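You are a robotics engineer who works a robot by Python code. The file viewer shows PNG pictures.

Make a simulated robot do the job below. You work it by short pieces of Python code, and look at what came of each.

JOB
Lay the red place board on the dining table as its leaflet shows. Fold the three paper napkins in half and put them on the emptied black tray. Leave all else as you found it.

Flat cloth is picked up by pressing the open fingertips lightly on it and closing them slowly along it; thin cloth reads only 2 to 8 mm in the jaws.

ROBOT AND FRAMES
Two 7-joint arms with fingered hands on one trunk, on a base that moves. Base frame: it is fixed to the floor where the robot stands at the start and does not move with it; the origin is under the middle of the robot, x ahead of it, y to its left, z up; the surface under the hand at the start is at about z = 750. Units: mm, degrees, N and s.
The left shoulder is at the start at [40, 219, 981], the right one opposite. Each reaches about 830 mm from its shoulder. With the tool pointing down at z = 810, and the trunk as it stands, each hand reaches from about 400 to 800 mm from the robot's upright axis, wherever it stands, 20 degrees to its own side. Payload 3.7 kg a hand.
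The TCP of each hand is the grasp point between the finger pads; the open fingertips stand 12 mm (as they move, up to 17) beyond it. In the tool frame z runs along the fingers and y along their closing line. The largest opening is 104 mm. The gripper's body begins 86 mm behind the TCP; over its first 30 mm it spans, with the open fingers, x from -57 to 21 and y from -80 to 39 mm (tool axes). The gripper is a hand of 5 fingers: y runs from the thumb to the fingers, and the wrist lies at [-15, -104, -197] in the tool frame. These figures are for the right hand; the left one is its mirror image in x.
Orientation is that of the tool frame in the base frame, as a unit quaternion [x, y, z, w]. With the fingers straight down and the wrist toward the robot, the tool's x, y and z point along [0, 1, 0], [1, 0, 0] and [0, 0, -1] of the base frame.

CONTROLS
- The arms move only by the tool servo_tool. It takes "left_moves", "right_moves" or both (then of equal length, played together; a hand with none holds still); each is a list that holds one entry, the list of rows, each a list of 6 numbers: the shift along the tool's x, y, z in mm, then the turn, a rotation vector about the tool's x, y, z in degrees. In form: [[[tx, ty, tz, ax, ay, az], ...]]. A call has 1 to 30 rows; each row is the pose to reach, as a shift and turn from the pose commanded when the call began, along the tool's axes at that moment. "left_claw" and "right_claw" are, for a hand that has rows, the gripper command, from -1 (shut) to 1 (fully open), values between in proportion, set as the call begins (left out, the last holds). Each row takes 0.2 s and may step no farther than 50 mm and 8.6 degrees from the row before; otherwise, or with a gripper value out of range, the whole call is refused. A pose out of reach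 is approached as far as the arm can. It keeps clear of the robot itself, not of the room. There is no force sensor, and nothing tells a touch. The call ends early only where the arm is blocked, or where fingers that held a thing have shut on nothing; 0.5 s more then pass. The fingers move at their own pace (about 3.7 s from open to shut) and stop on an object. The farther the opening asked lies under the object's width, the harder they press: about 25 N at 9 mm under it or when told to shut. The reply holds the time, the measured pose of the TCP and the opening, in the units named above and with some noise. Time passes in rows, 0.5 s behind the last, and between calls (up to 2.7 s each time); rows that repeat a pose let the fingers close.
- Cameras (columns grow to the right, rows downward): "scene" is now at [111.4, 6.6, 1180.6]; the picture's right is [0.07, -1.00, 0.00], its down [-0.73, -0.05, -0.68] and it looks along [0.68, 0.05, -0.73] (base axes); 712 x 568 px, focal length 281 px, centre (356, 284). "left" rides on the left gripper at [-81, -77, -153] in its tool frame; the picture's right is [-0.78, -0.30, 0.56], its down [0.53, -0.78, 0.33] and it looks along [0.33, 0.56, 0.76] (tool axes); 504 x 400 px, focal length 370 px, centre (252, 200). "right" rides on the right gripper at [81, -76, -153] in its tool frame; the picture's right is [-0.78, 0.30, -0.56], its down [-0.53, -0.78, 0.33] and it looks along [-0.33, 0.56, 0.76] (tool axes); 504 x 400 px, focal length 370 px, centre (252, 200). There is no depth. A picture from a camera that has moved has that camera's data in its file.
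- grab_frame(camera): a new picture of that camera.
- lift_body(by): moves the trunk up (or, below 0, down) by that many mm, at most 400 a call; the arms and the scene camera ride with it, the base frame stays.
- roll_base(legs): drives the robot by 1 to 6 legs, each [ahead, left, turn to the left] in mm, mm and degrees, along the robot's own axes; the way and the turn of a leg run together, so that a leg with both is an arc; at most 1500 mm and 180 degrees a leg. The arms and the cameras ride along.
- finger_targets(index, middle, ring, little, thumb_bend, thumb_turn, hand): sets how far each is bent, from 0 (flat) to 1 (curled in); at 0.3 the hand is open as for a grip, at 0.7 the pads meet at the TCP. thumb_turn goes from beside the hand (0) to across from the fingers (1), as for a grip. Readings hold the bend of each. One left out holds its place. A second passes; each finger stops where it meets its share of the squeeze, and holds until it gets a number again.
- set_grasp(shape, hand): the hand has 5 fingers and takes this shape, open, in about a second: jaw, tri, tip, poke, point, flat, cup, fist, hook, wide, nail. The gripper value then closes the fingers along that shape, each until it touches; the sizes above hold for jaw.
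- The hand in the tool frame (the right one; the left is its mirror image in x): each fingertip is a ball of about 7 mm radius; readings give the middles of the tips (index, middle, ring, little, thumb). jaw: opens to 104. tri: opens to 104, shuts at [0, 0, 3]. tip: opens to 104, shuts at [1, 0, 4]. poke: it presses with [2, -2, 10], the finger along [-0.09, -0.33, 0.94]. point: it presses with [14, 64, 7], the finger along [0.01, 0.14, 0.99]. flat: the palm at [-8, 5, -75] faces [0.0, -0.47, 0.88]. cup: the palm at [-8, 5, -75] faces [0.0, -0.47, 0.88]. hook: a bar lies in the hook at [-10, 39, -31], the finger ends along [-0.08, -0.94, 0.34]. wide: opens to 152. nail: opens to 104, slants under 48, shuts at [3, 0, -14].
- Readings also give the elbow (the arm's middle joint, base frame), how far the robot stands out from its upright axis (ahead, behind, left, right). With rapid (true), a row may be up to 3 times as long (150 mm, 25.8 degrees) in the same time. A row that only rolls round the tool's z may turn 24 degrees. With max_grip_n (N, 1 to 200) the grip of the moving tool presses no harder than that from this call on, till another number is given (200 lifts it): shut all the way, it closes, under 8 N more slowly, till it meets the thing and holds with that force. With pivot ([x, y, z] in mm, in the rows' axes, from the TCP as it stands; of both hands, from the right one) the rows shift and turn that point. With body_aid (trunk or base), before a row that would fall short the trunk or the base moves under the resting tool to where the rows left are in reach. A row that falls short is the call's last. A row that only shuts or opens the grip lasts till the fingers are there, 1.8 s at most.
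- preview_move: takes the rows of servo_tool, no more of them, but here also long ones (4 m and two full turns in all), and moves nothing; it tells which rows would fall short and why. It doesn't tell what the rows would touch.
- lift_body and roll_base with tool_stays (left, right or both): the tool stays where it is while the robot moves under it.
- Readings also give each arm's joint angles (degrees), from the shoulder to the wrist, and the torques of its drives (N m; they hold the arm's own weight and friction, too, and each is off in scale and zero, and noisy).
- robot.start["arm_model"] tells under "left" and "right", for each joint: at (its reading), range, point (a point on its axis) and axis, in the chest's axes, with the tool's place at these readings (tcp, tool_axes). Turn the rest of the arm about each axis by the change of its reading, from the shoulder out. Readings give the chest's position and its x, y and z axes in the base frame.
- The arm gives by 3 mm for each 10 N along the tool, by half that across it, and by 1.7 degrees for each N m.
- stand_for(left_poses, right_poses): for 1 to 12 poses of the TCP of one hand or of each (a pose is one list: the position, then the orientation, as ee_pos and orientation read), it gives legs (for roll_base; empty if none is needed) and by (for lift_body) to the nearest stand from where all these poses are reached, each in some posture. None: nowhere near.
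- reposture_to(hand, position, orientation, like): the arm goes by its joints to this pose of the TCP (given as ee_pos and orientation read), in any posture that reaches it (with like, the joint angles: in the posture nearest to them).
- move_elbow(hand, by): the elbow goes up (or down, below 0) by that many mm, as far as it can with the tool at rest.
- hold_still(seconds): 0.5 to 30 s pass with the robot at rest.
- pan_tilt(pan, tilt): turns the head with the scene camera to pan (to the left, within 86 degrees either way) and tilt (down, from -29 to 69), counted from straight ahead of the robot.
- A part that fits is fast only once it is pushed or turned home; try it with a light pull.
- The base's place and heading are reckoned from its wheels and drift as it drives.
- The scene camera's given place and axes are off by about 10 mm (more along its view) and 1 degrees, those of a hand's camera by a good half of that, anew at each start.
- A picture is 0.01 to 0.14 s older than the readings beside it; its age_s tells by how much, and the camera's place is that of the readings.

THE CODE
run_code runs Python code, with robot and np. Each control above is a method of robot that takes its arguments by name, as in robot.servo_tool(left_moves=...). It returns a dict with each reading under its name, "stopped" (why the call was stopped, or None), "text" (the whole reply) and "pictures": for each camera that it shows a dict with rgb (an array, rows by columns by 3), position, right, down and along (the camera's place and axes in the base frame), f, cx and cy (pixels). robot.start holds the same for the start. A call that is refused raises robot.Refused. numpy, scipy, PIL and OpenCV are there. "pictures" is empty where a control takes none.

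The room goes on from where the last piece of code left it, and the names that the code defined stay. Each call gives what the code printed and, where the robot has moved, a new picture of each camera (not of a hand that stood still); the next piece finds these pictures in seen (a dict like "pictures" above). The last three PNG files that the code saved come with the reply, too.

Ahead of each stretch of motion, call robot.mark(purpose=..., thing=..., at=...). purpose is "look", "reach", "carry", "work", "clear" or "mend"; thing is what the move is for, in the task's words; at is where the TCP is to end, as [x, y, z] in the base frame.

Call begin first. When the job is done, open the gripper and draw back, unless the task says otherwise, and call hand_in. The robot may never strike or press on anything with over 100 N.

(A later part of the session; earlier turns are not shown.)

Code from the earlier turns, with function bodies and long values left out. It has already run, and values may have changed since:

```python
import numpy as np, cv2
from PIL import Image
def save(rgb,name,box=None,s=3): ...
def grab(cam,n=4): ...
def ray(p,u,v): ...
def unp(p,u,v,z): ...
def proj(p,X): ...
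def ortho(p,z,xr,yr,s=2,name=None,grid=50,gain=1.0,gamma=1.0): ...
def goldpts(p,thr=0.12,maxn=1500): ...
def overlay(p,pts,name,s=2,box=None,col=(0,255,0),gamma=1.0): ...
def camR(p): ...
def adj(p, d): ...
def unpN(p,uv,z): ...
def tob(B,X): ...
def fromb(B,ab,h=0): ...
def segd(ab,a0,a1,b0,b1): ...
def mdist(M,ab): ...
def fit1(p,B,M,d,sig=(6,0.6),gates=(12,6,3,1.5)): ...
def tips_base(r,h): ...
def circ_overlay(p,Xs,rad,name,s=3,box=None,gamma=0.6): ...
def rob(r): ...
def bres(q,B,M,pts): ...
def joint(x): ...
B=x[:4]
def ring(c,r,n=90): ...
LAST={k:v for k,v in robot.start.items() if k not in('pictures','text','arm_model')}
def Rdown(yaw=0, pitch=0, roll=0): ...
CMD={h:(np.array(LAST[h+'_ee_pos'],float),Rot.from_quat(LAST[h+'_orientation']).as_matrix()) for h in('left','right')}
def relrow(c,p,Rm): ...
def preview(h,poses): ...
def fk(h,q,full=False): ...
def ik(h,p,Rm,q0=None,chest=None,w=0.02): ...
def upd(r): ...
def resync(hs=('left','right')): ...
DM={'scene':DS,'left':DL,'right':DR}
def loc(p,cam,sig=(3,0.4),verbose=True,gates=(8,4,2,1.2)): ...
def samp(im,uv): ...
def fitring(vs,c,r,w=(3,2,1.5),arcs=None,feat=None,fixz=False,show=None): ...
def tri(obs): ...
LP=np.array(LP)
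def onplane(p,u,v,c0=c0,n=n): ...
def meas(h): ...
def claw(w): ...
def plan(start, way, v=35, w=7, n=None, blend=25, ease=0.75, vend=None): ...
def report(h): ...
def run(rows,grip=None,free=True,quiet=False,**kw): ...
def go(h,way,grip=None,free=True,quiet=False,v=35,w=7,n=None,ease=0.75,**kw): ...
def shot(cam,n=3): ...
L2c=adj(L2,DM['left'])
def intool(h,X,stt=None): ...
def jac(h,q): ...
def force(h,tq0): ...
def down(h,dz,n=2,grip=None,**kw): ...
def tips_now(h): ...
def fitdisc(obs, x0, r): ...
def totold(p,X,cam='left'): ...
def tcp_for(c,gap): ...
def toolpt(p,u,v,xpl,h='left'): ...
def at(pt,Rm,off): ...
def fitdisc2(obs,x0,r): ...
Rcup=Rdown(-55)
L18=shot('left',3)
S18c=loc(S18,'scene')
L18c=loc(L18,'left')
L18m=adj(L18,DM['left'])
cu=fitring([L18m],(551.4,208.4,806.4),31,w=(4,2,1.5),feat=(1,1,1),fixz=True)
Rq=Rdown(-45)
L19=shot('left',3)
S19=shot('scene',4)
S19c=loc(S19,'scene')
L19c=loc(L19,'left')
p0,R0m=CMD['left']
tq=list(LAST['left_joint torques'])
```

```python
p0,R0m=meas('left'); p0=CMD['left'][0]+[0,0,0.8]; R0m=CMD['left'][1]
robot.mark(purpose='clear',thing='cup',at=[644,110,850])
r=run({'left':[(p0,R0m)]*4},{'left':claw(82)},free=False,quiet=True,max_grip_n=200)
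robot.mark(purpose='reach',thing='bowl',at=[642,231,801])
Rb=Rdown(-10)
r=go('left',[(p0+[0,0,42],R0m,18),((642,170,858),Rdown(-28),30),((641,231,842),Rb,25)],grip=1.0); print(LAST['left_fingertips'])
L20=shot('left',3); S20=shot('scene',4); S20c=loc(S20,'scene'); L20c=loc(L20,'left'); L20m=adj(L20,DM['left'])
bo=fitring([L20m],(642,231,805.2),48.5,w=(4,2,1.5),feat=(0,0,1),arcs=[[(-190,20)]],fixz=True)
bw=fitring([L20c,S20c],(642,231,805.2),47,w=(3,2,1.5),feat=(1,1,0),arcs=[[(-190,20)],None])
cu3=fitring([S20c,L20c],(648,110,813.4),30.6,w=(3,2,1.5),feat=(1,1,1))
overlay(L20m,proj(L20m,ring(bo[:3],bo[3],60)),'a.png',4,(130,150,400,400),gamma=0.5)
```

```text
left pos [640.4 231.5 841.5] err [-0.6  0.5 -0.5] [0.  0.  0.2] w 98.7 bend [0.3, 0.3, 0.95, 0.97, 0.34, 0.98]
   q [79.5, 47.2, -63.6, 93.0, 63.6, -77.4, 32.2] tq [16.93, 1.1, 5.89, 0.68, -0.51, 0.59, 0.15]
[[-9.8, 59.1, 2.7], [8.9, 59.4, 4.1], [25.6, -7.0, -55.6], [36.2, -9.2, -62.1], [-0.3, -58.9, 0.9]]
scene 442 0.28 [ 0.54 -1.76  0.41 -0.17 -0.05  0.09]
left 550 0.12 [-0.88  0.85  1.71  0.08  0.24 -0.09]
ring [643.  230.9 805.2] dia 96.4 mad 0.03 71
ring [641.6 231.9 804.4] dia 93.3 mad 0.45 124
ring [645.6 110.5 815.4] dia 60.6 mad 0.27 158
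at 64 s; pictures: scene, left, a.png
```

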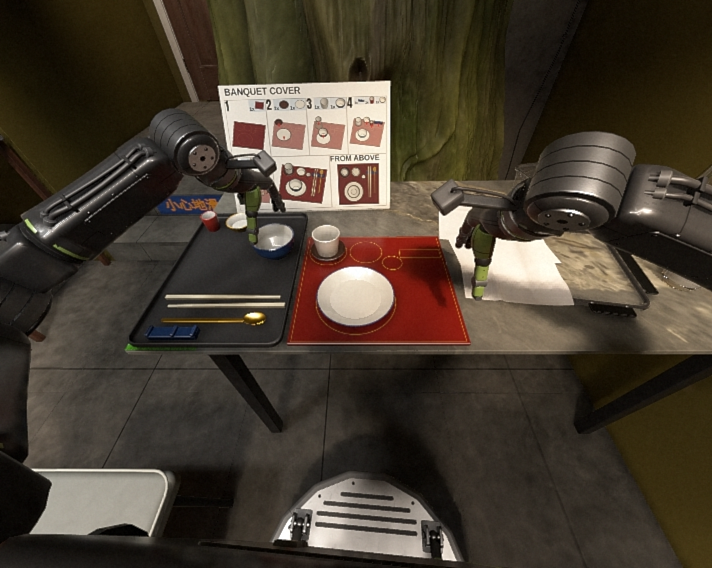

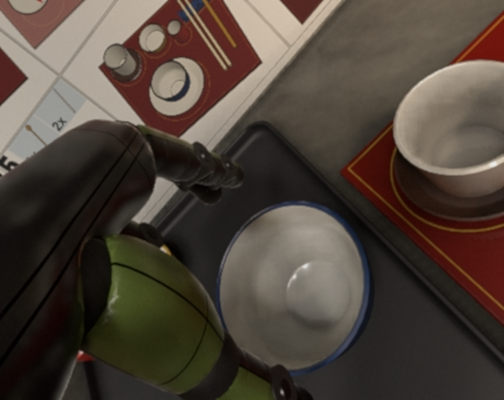

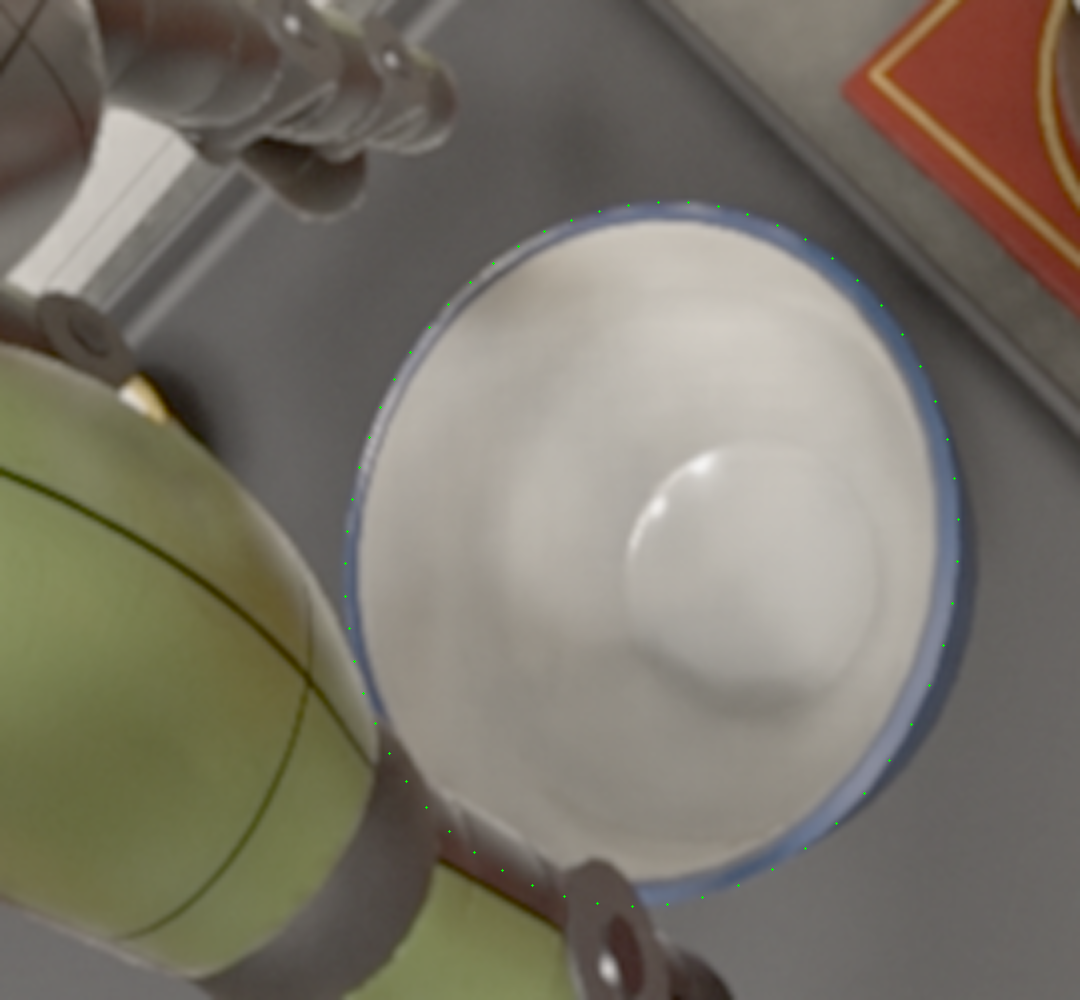

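```python
tq=list(LAST['left_joint torques'])
r=go('left',[((642,231,822),Rb,15),((642,231,800),Rb,8)],free=False); print(force('left',tq),LAST['left_fingertips'])
if r['stopped'] is None and abs(LAST['left_ee_pos'][2]-800)<1.5:
    p0,R0m=CMD['left']
    r=run({'left':[(p0,R0m)]*4},{'left':-1},free=False,max_grip_n=14); print(LAST['left_fingertips'])
L21=shot('left',3)
circ_overlay(adj(L21,DM['left']),tips_base(LAST,'left'),7,'a.png',4,(130,140,380,400),gamma=0.5)
```

```text
left pos [642.7 230.4 800. ] err [ 0.7 -0.6  0. ] [0. 0. 0.] w 98.7 bend [0.3, 0.3, 0.95, 0.97, 0.34, 0.98]
   q [75.7, 47.7, -66.1, 93.4, 60.9, -72.2, 33.4] tq [16.67, 1.57, 6.36, 0.62, -0.54, 0.64, 0.22]
[ 0.03409684 -0.10670526 -0.69813832] [[-9.8, 59.1, 2.7], [8.9, 59.4, 4.1], [25.6, -7.0, -55.6], [36.2, -9.2, -62.1], [0.5, -60.0, 2.1]]
left pos [642.6 230.9 800.1] err [ 0.6 -0.1  0.1] [0. 0. 0.] w 83.5 bend [0.35, 0.36, 1.0, 1.0, 0.42, 0.98]
   q [75.7, 47.8, -66.1, 93.5, 61.0, -72.3, 33.5] tq [17.34, 1.42, 6.81, 0.91, -0.54, 0.8, 0.25]
[[-9.2, 52.7, 3.5], [9.2, 51.5, 3.8], [25.5, -7.5, -63.5], [35.9, -5.8, -68.9], [0.6, -49.4, 3.0]]
at 68 s; pictures: scene, left, a.png
```

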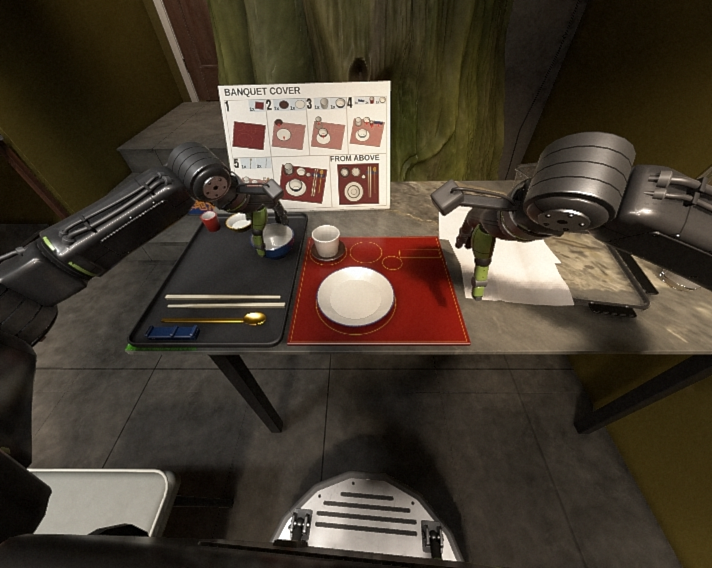

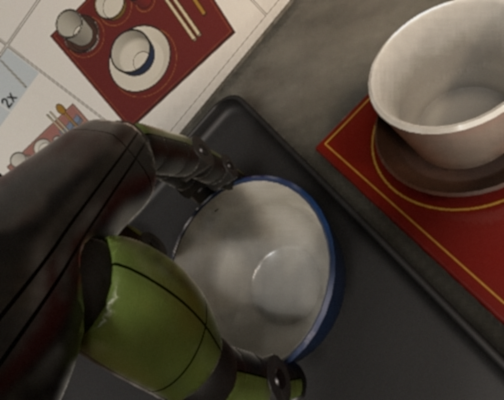

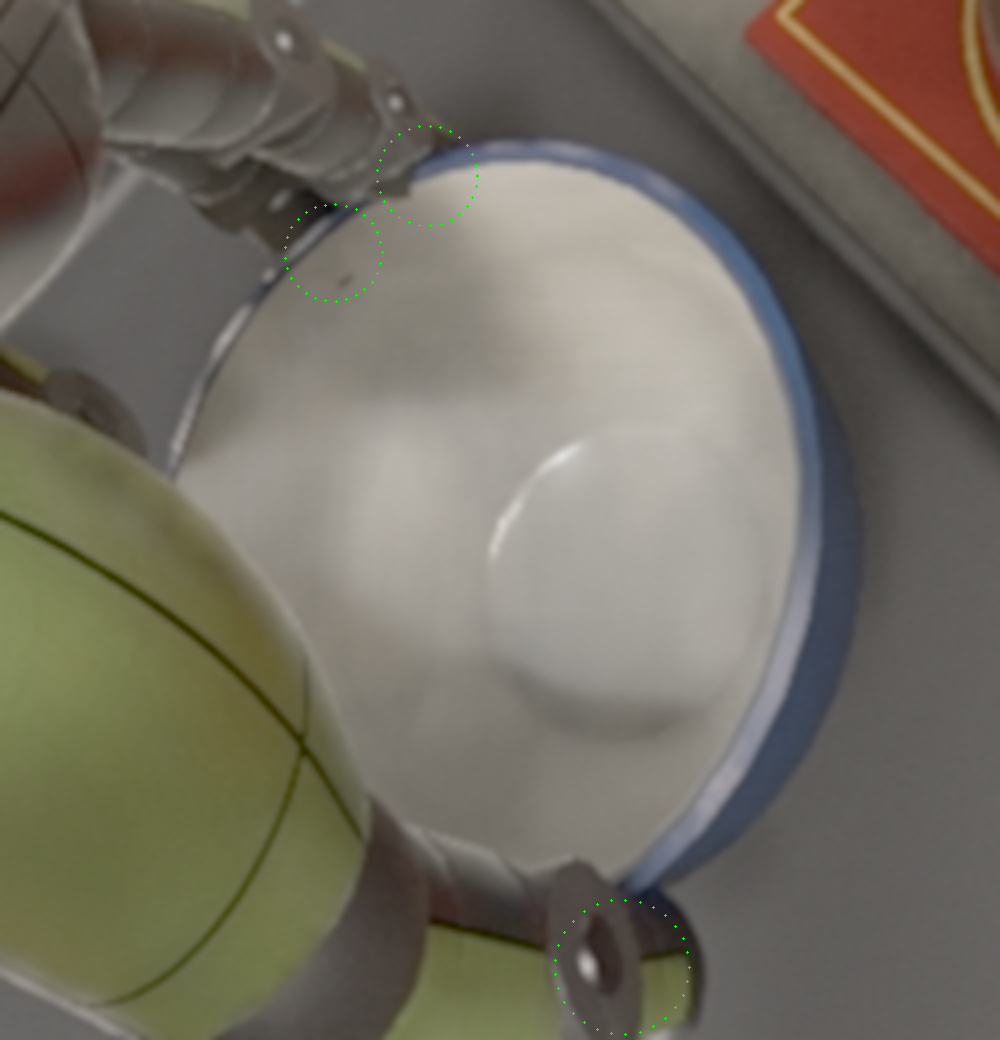

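```python
robot.mark(purpose='carry',thing='bowl',at=[511,36,808])
Rq=Rdown(-22)
r=go('left',[((638,230,830),Rb,14),((560,190,846),Rdown(-15),28),((515,60,842),Rq,28),((510,37,824),Rq,18)]); print(LAST['left_fingertips'])
L22=shot('left',3); S22=shot('scene',4); S22c=loc(S22,'scene'); L22c=loc(L22,'left')
bw=fitring([L22c,S22c],(511,37,829),47,w=(4,2,1.5),feat=(1,1,0),arcs=[[(-190,20)],[(-170,90)]])
pp=fitring([L22c,S22c],(511.5,36.5,777),74,w=(3,1.5),feat=(0,1,1),arcs=[[(-150,-20)],[(100,280)]],fixz=True)
save(255*(S22['rgb']/255)**0.7,'b.png',(290,220,420,345),8)
```

```text
left pos [509.8  37.  823.5] err [-0.2  0.  -0.5] [ 0.  0. -0.] w 83.5 bend [0.35, 0.36, 1.0, 1.0, 0.42, 0.98]
   q [79.9, 31.4, -70.2, 118.0, 56.6, -88.1, 58.5] tq [15.27, 0.85, 6.71, 0.36, -0.88, 0.55, 0.17]
[[-9.2, 52.7, 3.5], [9.2, 51.5, 3.8], [24.4, -4.1, -66.6], [37.0, -5.5, -69.2], [0.6, -49.4, 3.0]]
scene 352 0.29 [-0.18 -1.65  0.96 -0.17  0.04  0.08]
left 1068 0.13 [-0.38 -0.84  0.87  0.37 -0.07 -0.2 ]
ring [513.8  35.1 829.8] dia 89.9 mad 0.23 130
ring [512.1  36.6 777. ] dia 146.3 mad 0.39 91
at 72 s; pictures: scene, left, b.png
```

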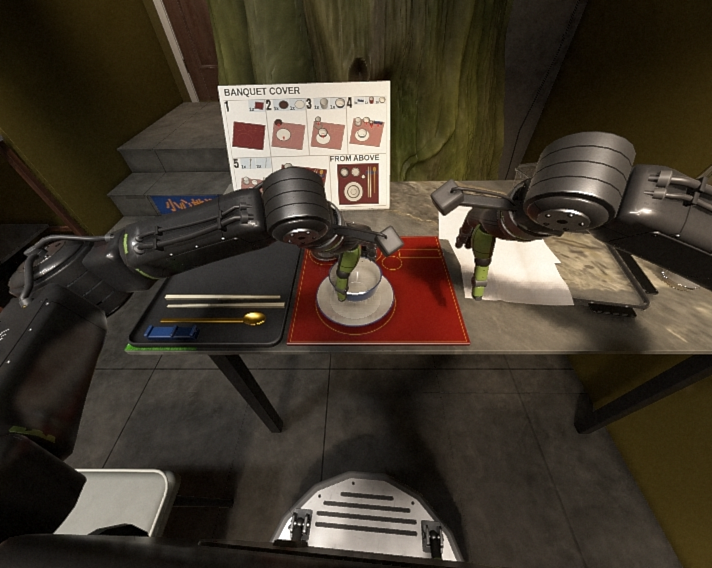

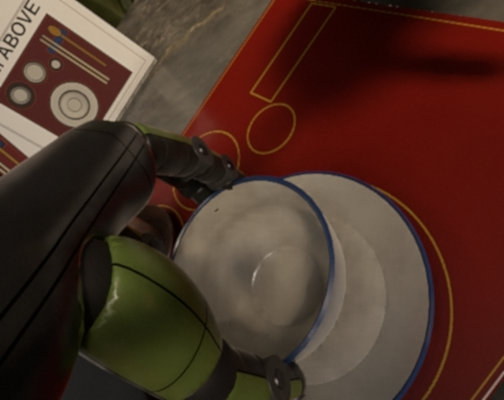

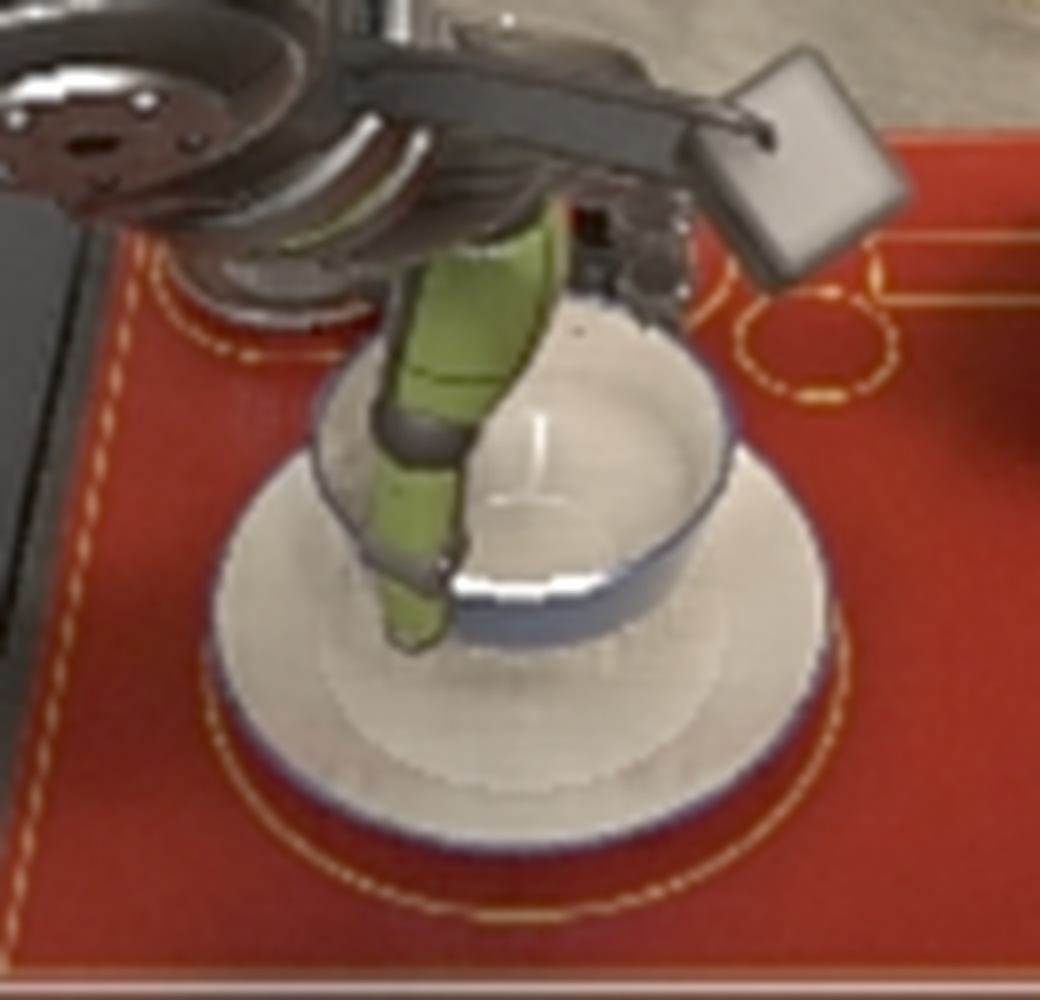

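```python
p0,R0m=CMD['left']; tq=list(LAST['left_joint torques'])
r=go('left',[(p0+[-2.3,1.2,-10],R0m,10),(p0+[-2.3,1.2,-18],R0m,5)],free=False); print(force('left',tq))
```

```text
left pos [508.3  38.4 808.2] err [0.7 0.2 2.4] [-0.  -0.2 -0.2] w 83.5 bend [0.35, 0.36, 1.0, 1.0, 0.42, 0.99]
   q [77.9, 32.1, -71.3, 118.9, 54.2, -86.8, 58.9] tq [13.18, 1.0, 4.6, -0.07, -0.41, 0.35, 0.11]
[-0.39202356  0.76151548  5.95570996]
at 73 s; pictures: scene, left
```

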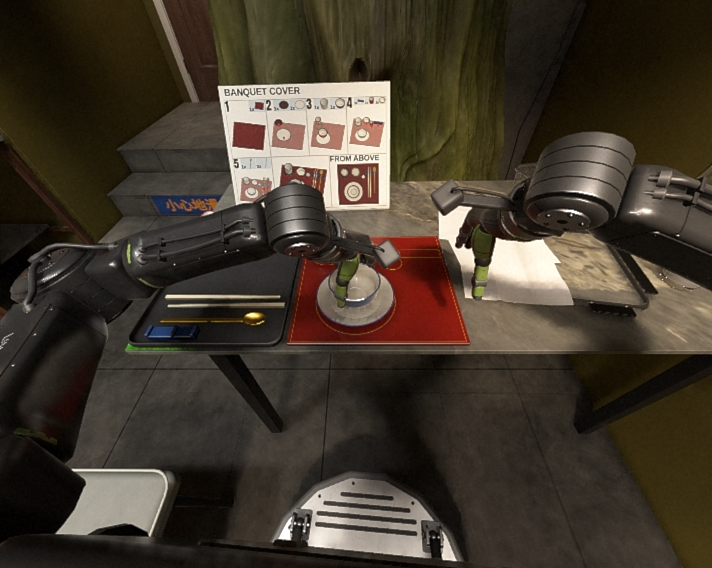

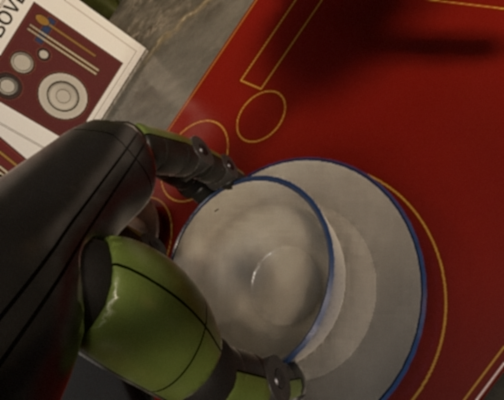

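```python
L23=shot('left',8); L23c=loc(L23,'left')
lc=LP.mean(0); ln=np.linalg.svd(LP-lc)[2][2]; lu=np.cross([0,0,1],ln); lu/=np.linalg.norm(lu); 
if lu[1]>0: lu=-lu
lv=np.cross(ln,lu); lv=lv if lv[2]>0 else -lv
def leaf(p,ur,vr,s=5,gamma=0.7):
    U,V=np.meshgrid(np.arange(ur[0],ur[1],1/s),np.arange(vr[1],vr[0],-1/s))
    uv=proj(p,lc+U[...,None]*lu+V[...,None]*lv).astype(np.float32)
    im=cv2.remap(np.asarray(p['rgb'],np.float32),uv[...,0]-0.5,uv[...,1]-0.5,cv2.INTER_CUBIC)
    return (255*np.clip(im/255,0,1)**gamma).astype(np.uint8)
a=np.concatenate([leaf(p,(110,250),(-85,60),5) for p in(L18c,L23c)],1); Image.fromarray(a).save('a.png')
a=np.concatenate([leaf(p,(-50,110),(-85,60),4.5) for p in(L2c,L20c)],1); Image.fromarray(a).save('b.png')
ortho(S18c,766,(380,520),(160,440),5,'c.png',gamma=0.7)
```

```text
left 990 0.13 [-0.56 -0.51  0.89  0.36 -0.08 -0.19]
at 73 s; pictures: a.png, b.png, c.png
```

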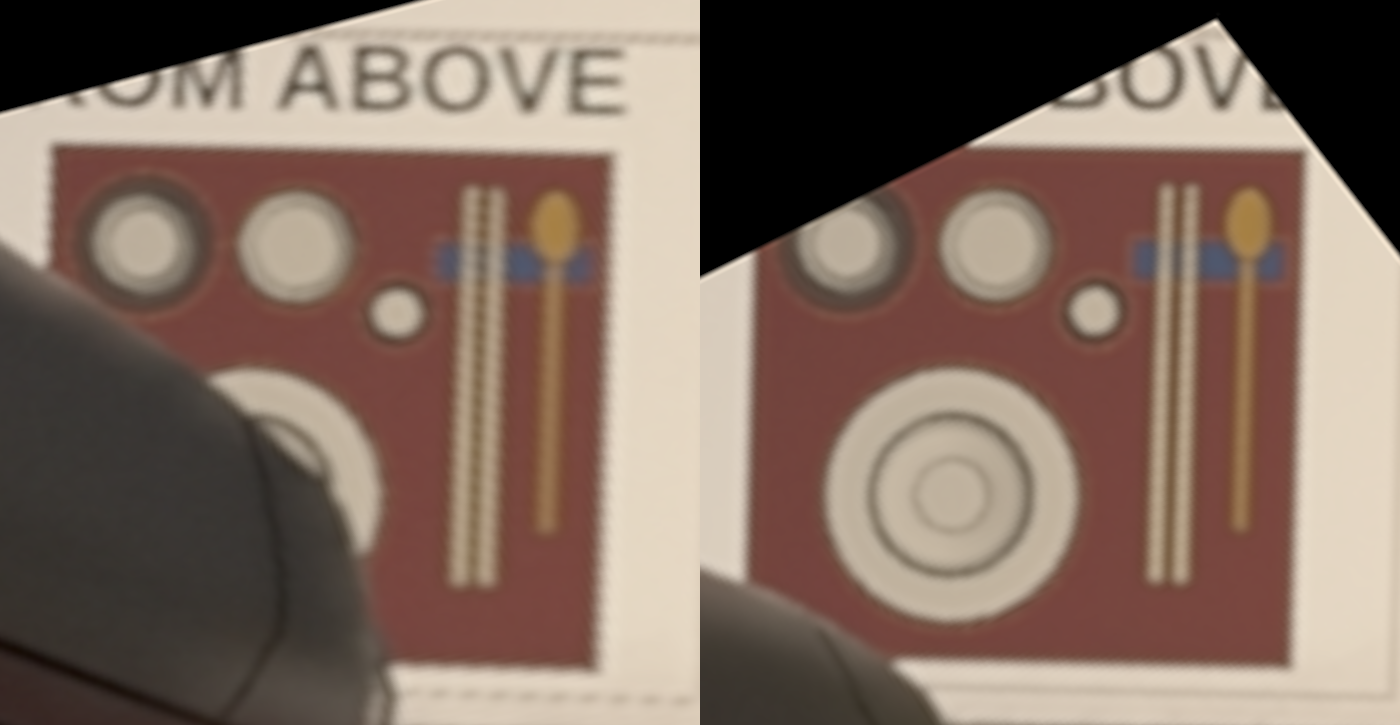

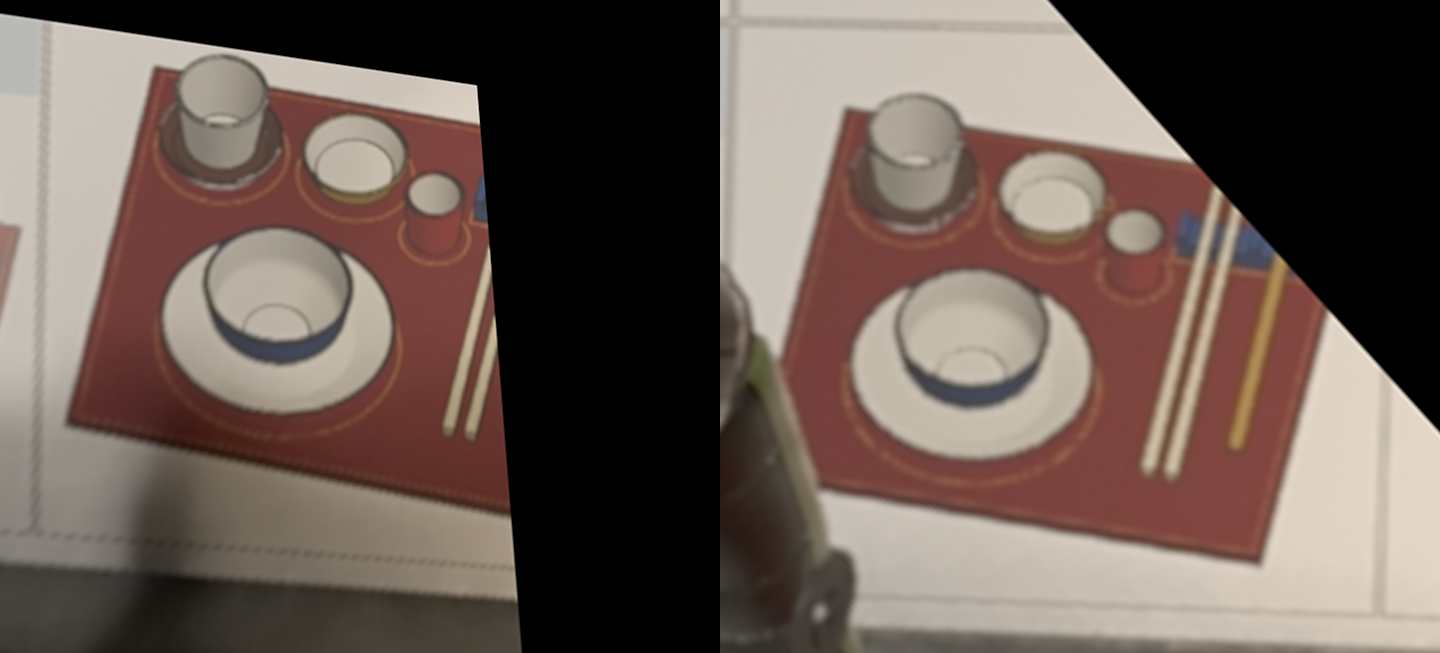

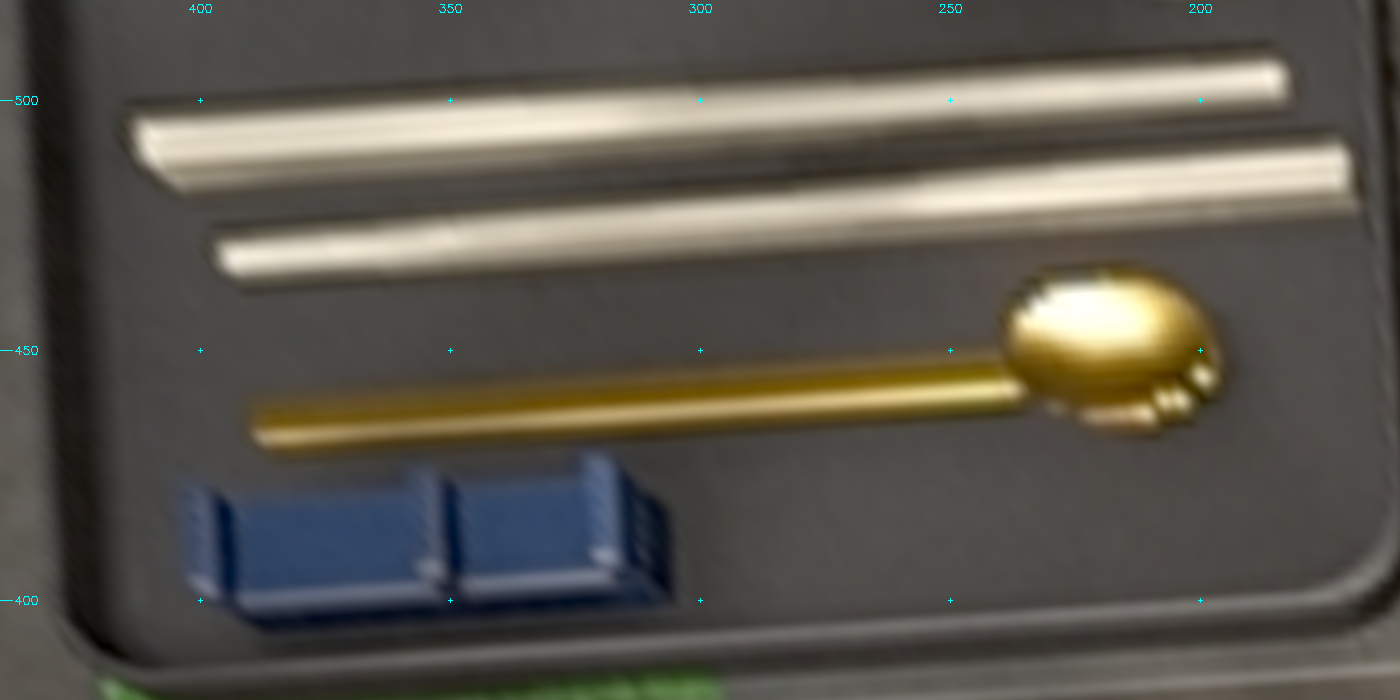

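```python
p0=CMD['left'][0]+[0,0,2.0]; R0m=CMD['left'][1]
robot.mark(purpose='clear',thing='bowl',at=[508,38,845])
r=run({'left':[(p0,R0m)]*4},{'left':1.0},free=False,quiet=True,max_grip_n=200)
robot.mark(purpose='reach',thing='blue chopstick rest',at=[409,353,769])
Rr=Rdown(-86)
way=[(p0+[0,0,36],R0m,16),((465,190,852),Rdown(-52),35),((409,353,812),Rr,32)]
rows=plan(CMD['left'],way); print(len(rows),preview('left',rows).split('\n')[0])
r=run({'left':rows}); print(LAST['left_fingertips'])
L24=shot('left',4); S24=shot('scene',4); S24c=loc(S24,'scene'); L24m=adj(L24,DM['left'])
ortho(L24m,768,(370,520),(160,440),5,'a.png',gamma=0.6)
```

```text
14 every row is in reach
left pos [409.8 353.3 811.1] err [ 0.8  0.3 -0.9] [-0.1 -0.3  0. ] w 95.2 bend [0.3, 0.3, 0.95, 0.96, 0.35, 0.98]
   q [60.0, 86.0, -53.1, 105.8, 123.8, -82.0, -67.2] tq [8.92, 6.88, 6.43, -0.39, 0.72, 0.24, 0.22]
[[-8.9, 58.7, 3.1], [9.4, 58.8, 4.2], [25.2, -6.7, -56.4], [35.9, -8.6, -61.9], [0.2, -59.5, 0.9]]
scene 432 0.3 [ 0.84 -1.44  0.83 -0.15 -0.08  0.17]
at 83 s; pictures: scene, left, a.png
```

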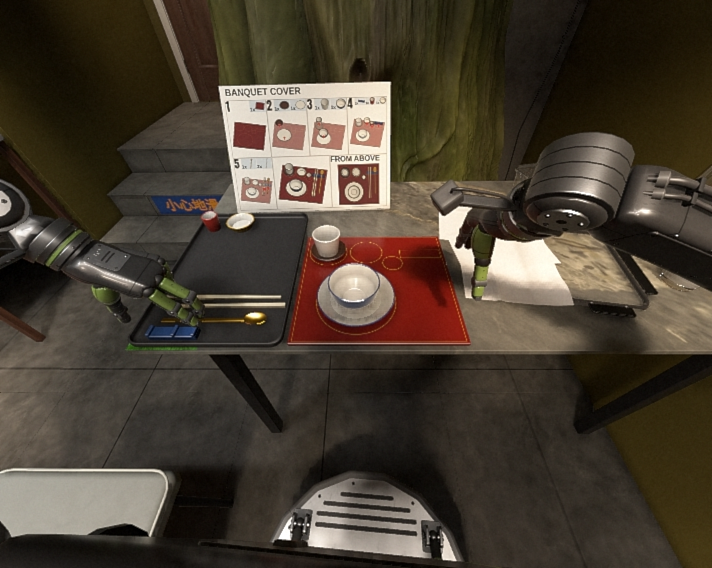

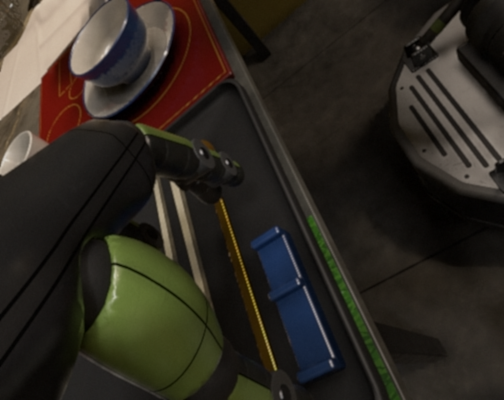

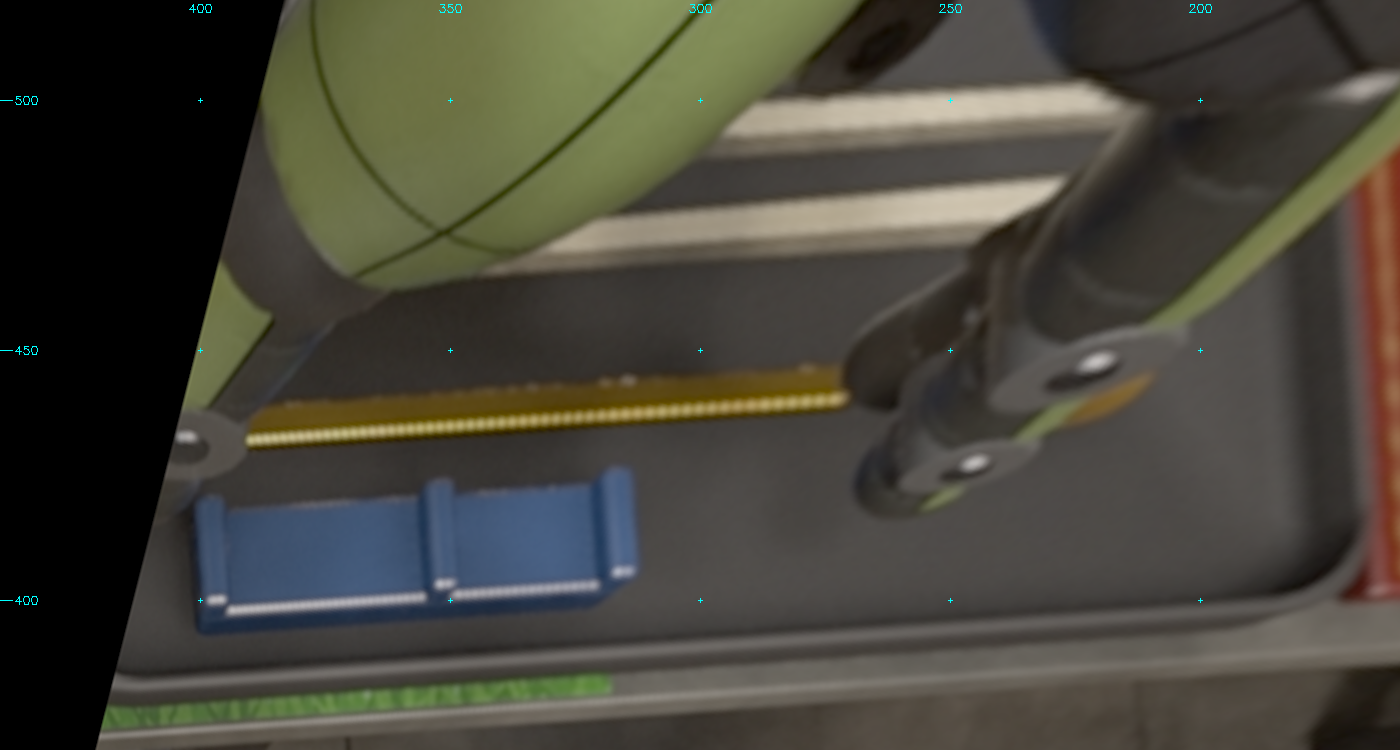

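```python
tq=list(LAST['left_joint torques'])
r=go('left',[((410.2,358.2,790),Rr,12),((410.2,358.2,770),Rr,8)],grip=claw(93),free=False); print(force('left',tq),LAST['left_fingertips'])
L25=shot('left',2)
if r['stopped'] is None and abs(LAST['left_ee_pos'][2]-770)<1.3:
    p0,R0m=CMD['left']
    r=run({'left':[(p0,R0m)]*4},{'left':-1},free=False,max_grip_n=10); print(LAST['left_fingertips'])
L26=shot('left',3)
circ_overlay(adj(L26,DM['left']),tips_base(LAST,'left'),7,'a.png',4,(130,140,380,400),gamma=0.5)
```

```text
left pos [410.3 358.1 769.9] err [ 0.1 -0.1 -0.1] [-0.1 -0.5  0. ] w 91.3 bend [0.34, 0.34, 0.95, 0.96, 0.36, 0.98]
   q [55.3, 86.5, -56.0, 105.1, 122.8, -76.5, -72.4] tq [8.21, 6.79, 6.16, -0.61, 0.63, 0.34, 0.13]
[-0.56450202  0.20408397  1.21126833] [[-8.8, 53.7, 3.7], [9.0, 54.1, 4.3], [25.2, -6.7, -56.4], [35.9, -8.6, -61.9], [-0.1, -54.6, 2.8]]
left pos [410.3 358.1 769.9] err [ 0.1 -0.1 -0.1] [-0.1 -0.5  0. ] w 81.1 bend [0.38, 0.38, 1.0, 1.0, 0.4, 0.98]
   q [55.3, 86.5, -56.0, 105.1, 122.8, -76.5, -72.4] tq [8.18, 7.01, 6.22, -0.43, 0.7, 0.29, 0.17]
[[-9.8, 48.5, 3.6], [8.7, 48.6, 3.5], [24.3, -6.5, -63.4], [35.4, -8.3, -68.5], [0.5, -47.4, 3.8]]
at 88 s; pictures: scene, left, a.png
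```

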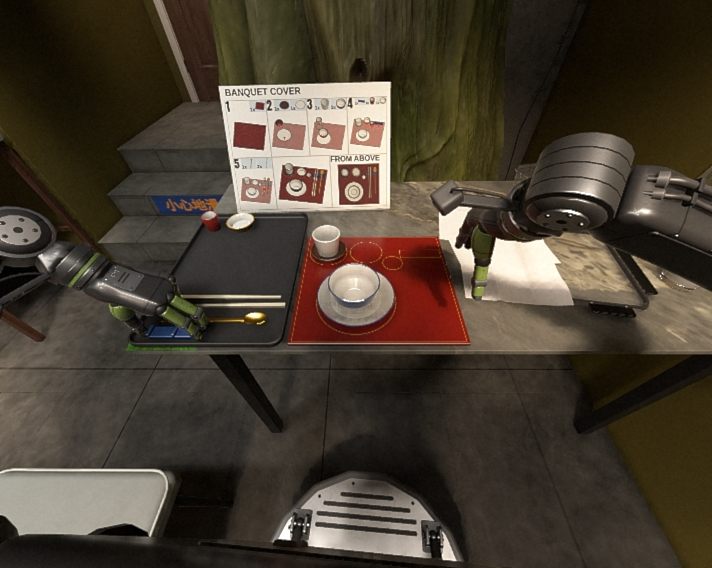

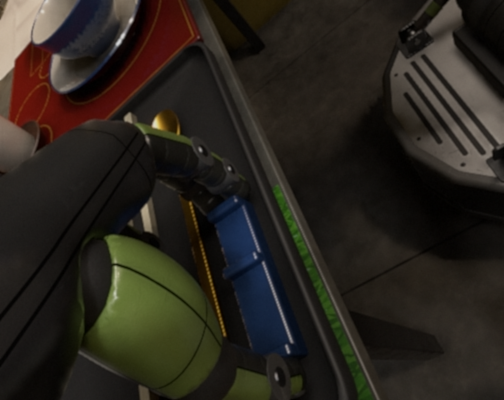

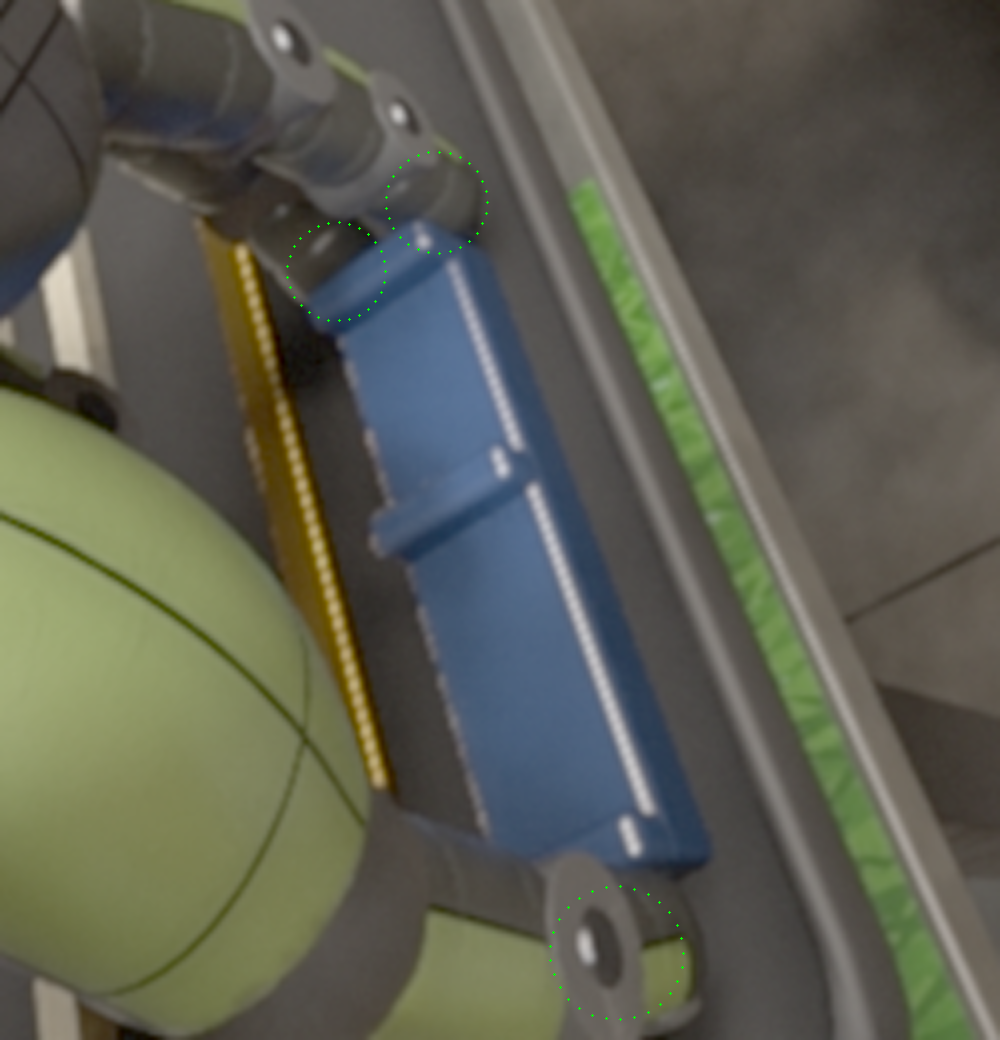

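```python
T_re=fromb(B,[85.2,-106.3]); print(T_re)
robot.mark(purpose='carry',thing='blue chopstick rest',at=[T_re[0],T_re[1],774])
way=[((412,356,800),Rr,16),((470,260,852),Rr,35),((625,-45,850),Rr,38),((T_re[0]-2,T_re[1],795),Rr,24)]
rows=plan(CMD['left'],way); print(len(rows),preview('left',rows).split('\n')[0])
r=run({'left':rows}); print(LAST['left_fingertips'])
L27=shot('left',4); S27=shot('scene',4); S27c=loc(S27,'scene'); L27c=loc(L27,'left')
a=ortho(L27c,759.6,(590,720),(-180,-20),5,None,gamma=0.6); b=ortho(L27c,793.5,(590,720),(-180,-20),5,None,gamma=0.6)
Image.fromarray(np.concatenate([a,b],1)).save('a.png')
```

```text
[ 657.55314357 -100.12522902  759.61839991]
20 every row is in reach
left pos [ 657.2 -102.1  795.5] err [ 1.6 -2.   0.5] [-0.2 -0.1 -0.1] w 80.3 bend [0.38, 0.38, 1.0, 1.0, 0.41, 0.98]
   q [87.3, -10.7, -70.9, 22.1, 101.7, -73.3, -57.9] tq [21.05, -0.22, 2.6, 1.71, 0.55, 0.53, 0.23]
[[-9.8, 48.5, 3.6], [8.7, 48.6, 3.5], [24.4, -4.5, -65.3], [36.7, -5.7, -70.8], [0.5, -47.4, 3.8]]
scene 408 0.32 [ 0.77 -1.54  0.39 -0.15 -0.07  0.24]
left 782 0.14 [-3.08  3.57  1.62  0.29 -0.03 -0.18]
at 93 s; pictures: scene, left, a.png
```

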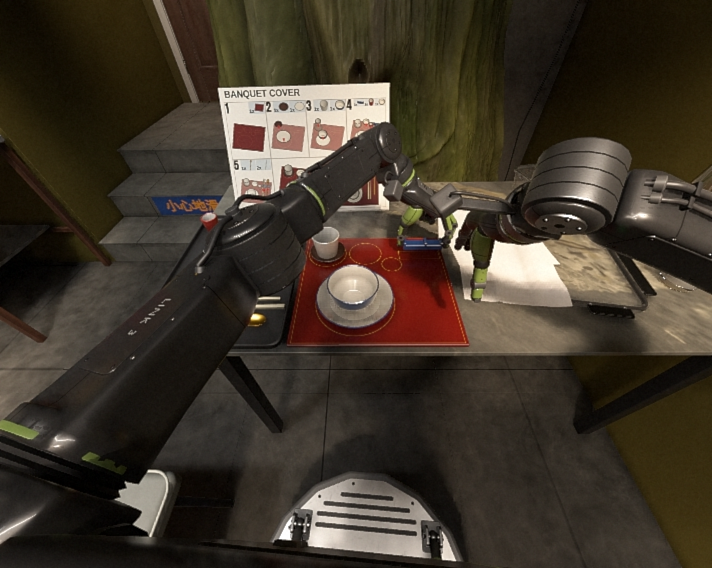

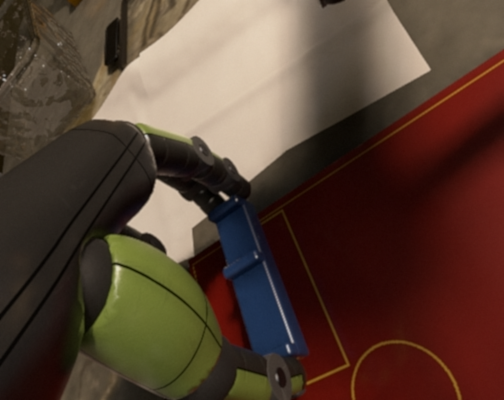

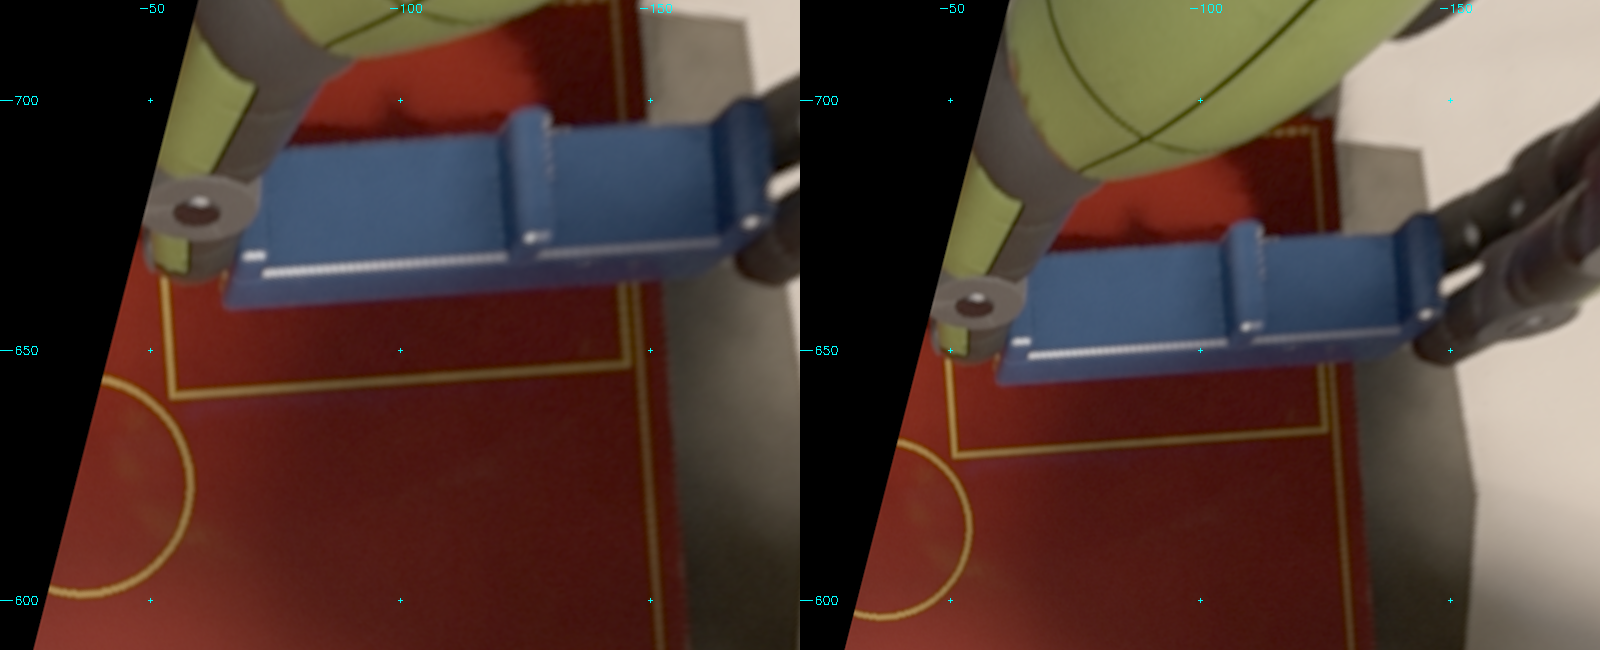

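```python
pm_,_=meas('left'); print(totold(L27,pm_)-pm_)
p0,R0m=CMD['left']; tq=list(LAST['left_joint torques'])
zt=773.7+(totold(L27,pm_)-pm_)[2]-0.8
r=go('left',[((p0[0]-4.2,p0[1]+4.4,782),R0m,10),((p0[0]-4.2,p0[1]+4.4,zt),R0m,5)],free=False); print(force('left',tq),zt)
L28=shot('left',3); L28c=loc(L28,'left'); ortho(L28c,772.1,(600,710),(-180,-20),6,'a.png',gamma=0.6)
```

```text
[-4.37863645 -0.46577332  0.54295207]
left pos [652.8 -97.8 774.6] err [ 1.  -1.5  1.2] [-0.2 -0.1 -0.1] w 81.1 bend [0.38, 0.38, 1.0, 1.0, 0.4, 0.98]
   q [86.3, -6.8, -78.6, 28.8, 107.9, -69.6, -55.9] tq [18.77, -0.06, 3.22, 1.17, 0.43, 0.51, 0.25]
[-0.18040982  0.24425068  1.51643876] 773.4429520700668
left 833 0.09 [-2.98  3.85  1.64  0.37 -0.11 -0.22]
at 94 s; pictures: scene, left, a.png
```

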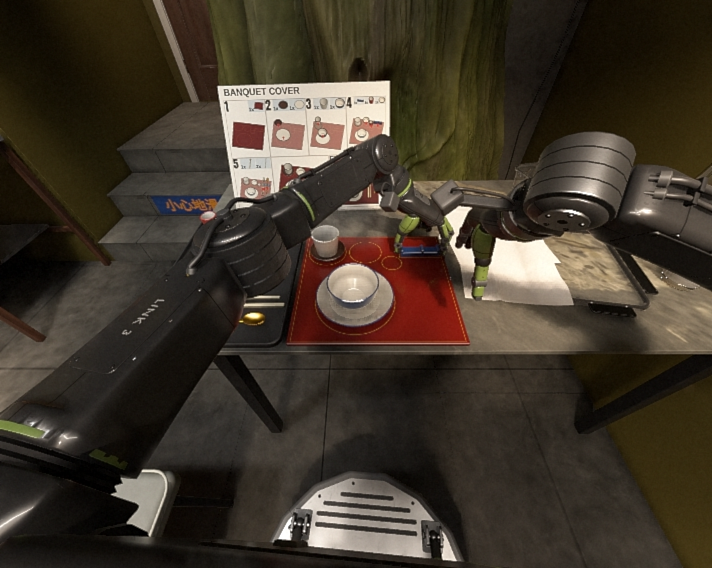

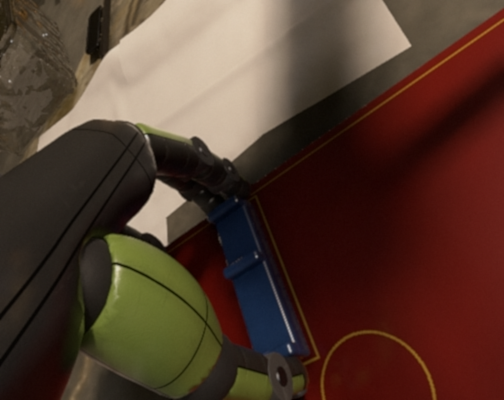

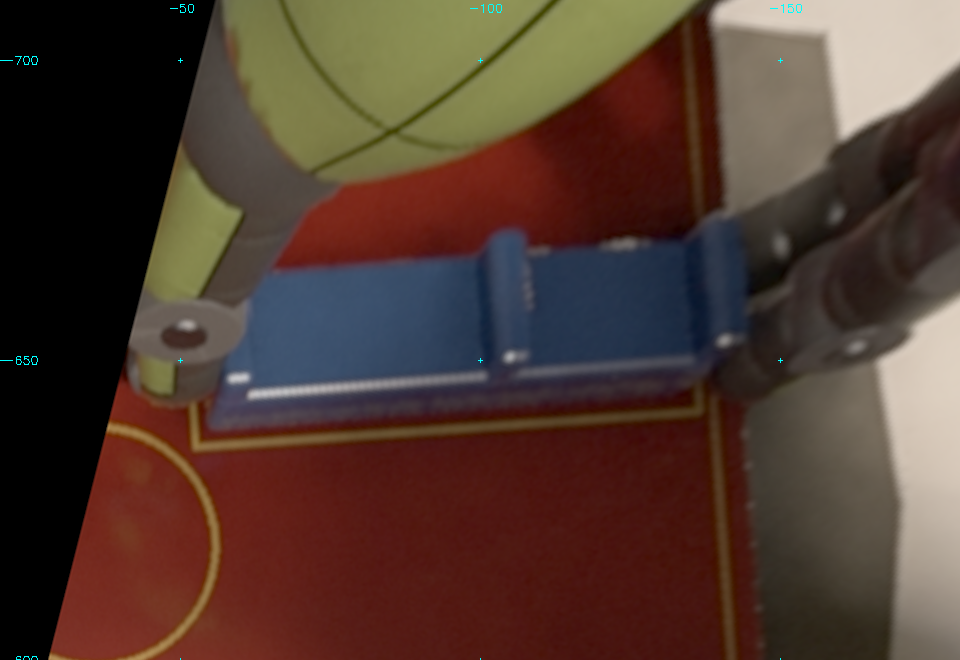

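```python
p0=CMD['left'][0]+[0,0,0.5]; R0m=CMD['left'][1]
robot.mark(purpose='clear',thing='blue chopstick rest',at=[645,-90,845])
r=run({'left':[(p0,R0m)]*3},{'left':claw(97)},free=False,quiet=True,max_grip_n=200)
r=go('left',[(p0+[0,0,25],R0m,15),((640,-80,848),Rdown(-80),28)],quiet=True,ease=0.5)
robot.mark(purpose='reach',thing='small red cup',at=[725.5,415.8,789])
R0_=Rdown(0)
way=[((700,330,856),Rdown(-15),42),((724,415.8,832),R0_,30)]
rows=plan(CMD['left'],way,ease=0.6); print(len(rows),preview('left',rows).split('\n')[0])
r=run({'left':rows},{'left':claw(58)}); print(LAST['left_fingertips'])
L29=shot('left',4); S29=shot('scene',4); S29c=loc(S29,'scene'); L29m=adj(L29,DM['left'])
rc=fitring([L29m],(725.5,415.8,797.5),19.5,w=(4,2,1.5),feat=(1,0,0),fixz=True)
di=fitring([L29m],(740,351,774),35,w=(4,2,1.5),feat=(1,0.5,0),fixz=True)
overlay(L29m,proj(L29m,np.r_[ring(rc[:3],rc[3],30),ring(di[:3],di[3],40)]),'a.png',4,(180,130,450,400),gamma=0.5)
```

```text
14 every row is in reach
left pos [723.9 415.6 833.2] err [-0.1 -0.2  1.2] [-0.2 -0.2 -0.1] w 57.3 bend [0.48, 0.48, 0.95, 0.96, 0.48, 1.0]
   q [95.4, 47.0, -89.4, 52.2, 86.6, -58.7, 6.0] tq [18.08, -0.86, 5.22, -0.58, -0.14, 0.69, 0.25]
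[[-9.0, 36.2, 4.6], [8.6, 36.1, 3.7], [24.9, -7.1, -55.4], [37.1, -7.9, -61.9], [-0.2, -36.9, 2.7]]
scene 367 0.32 [ 0.49 -1.58  0.73 -0.16 -0.05  0.12]
ring [731.  418.  797.5] dia 38.4 mad 0.23 91
ring [743.9 348.7 774. ] dia 69.1 mad 0.01 91
at 102 s; pictures: scene, left, a.png
```

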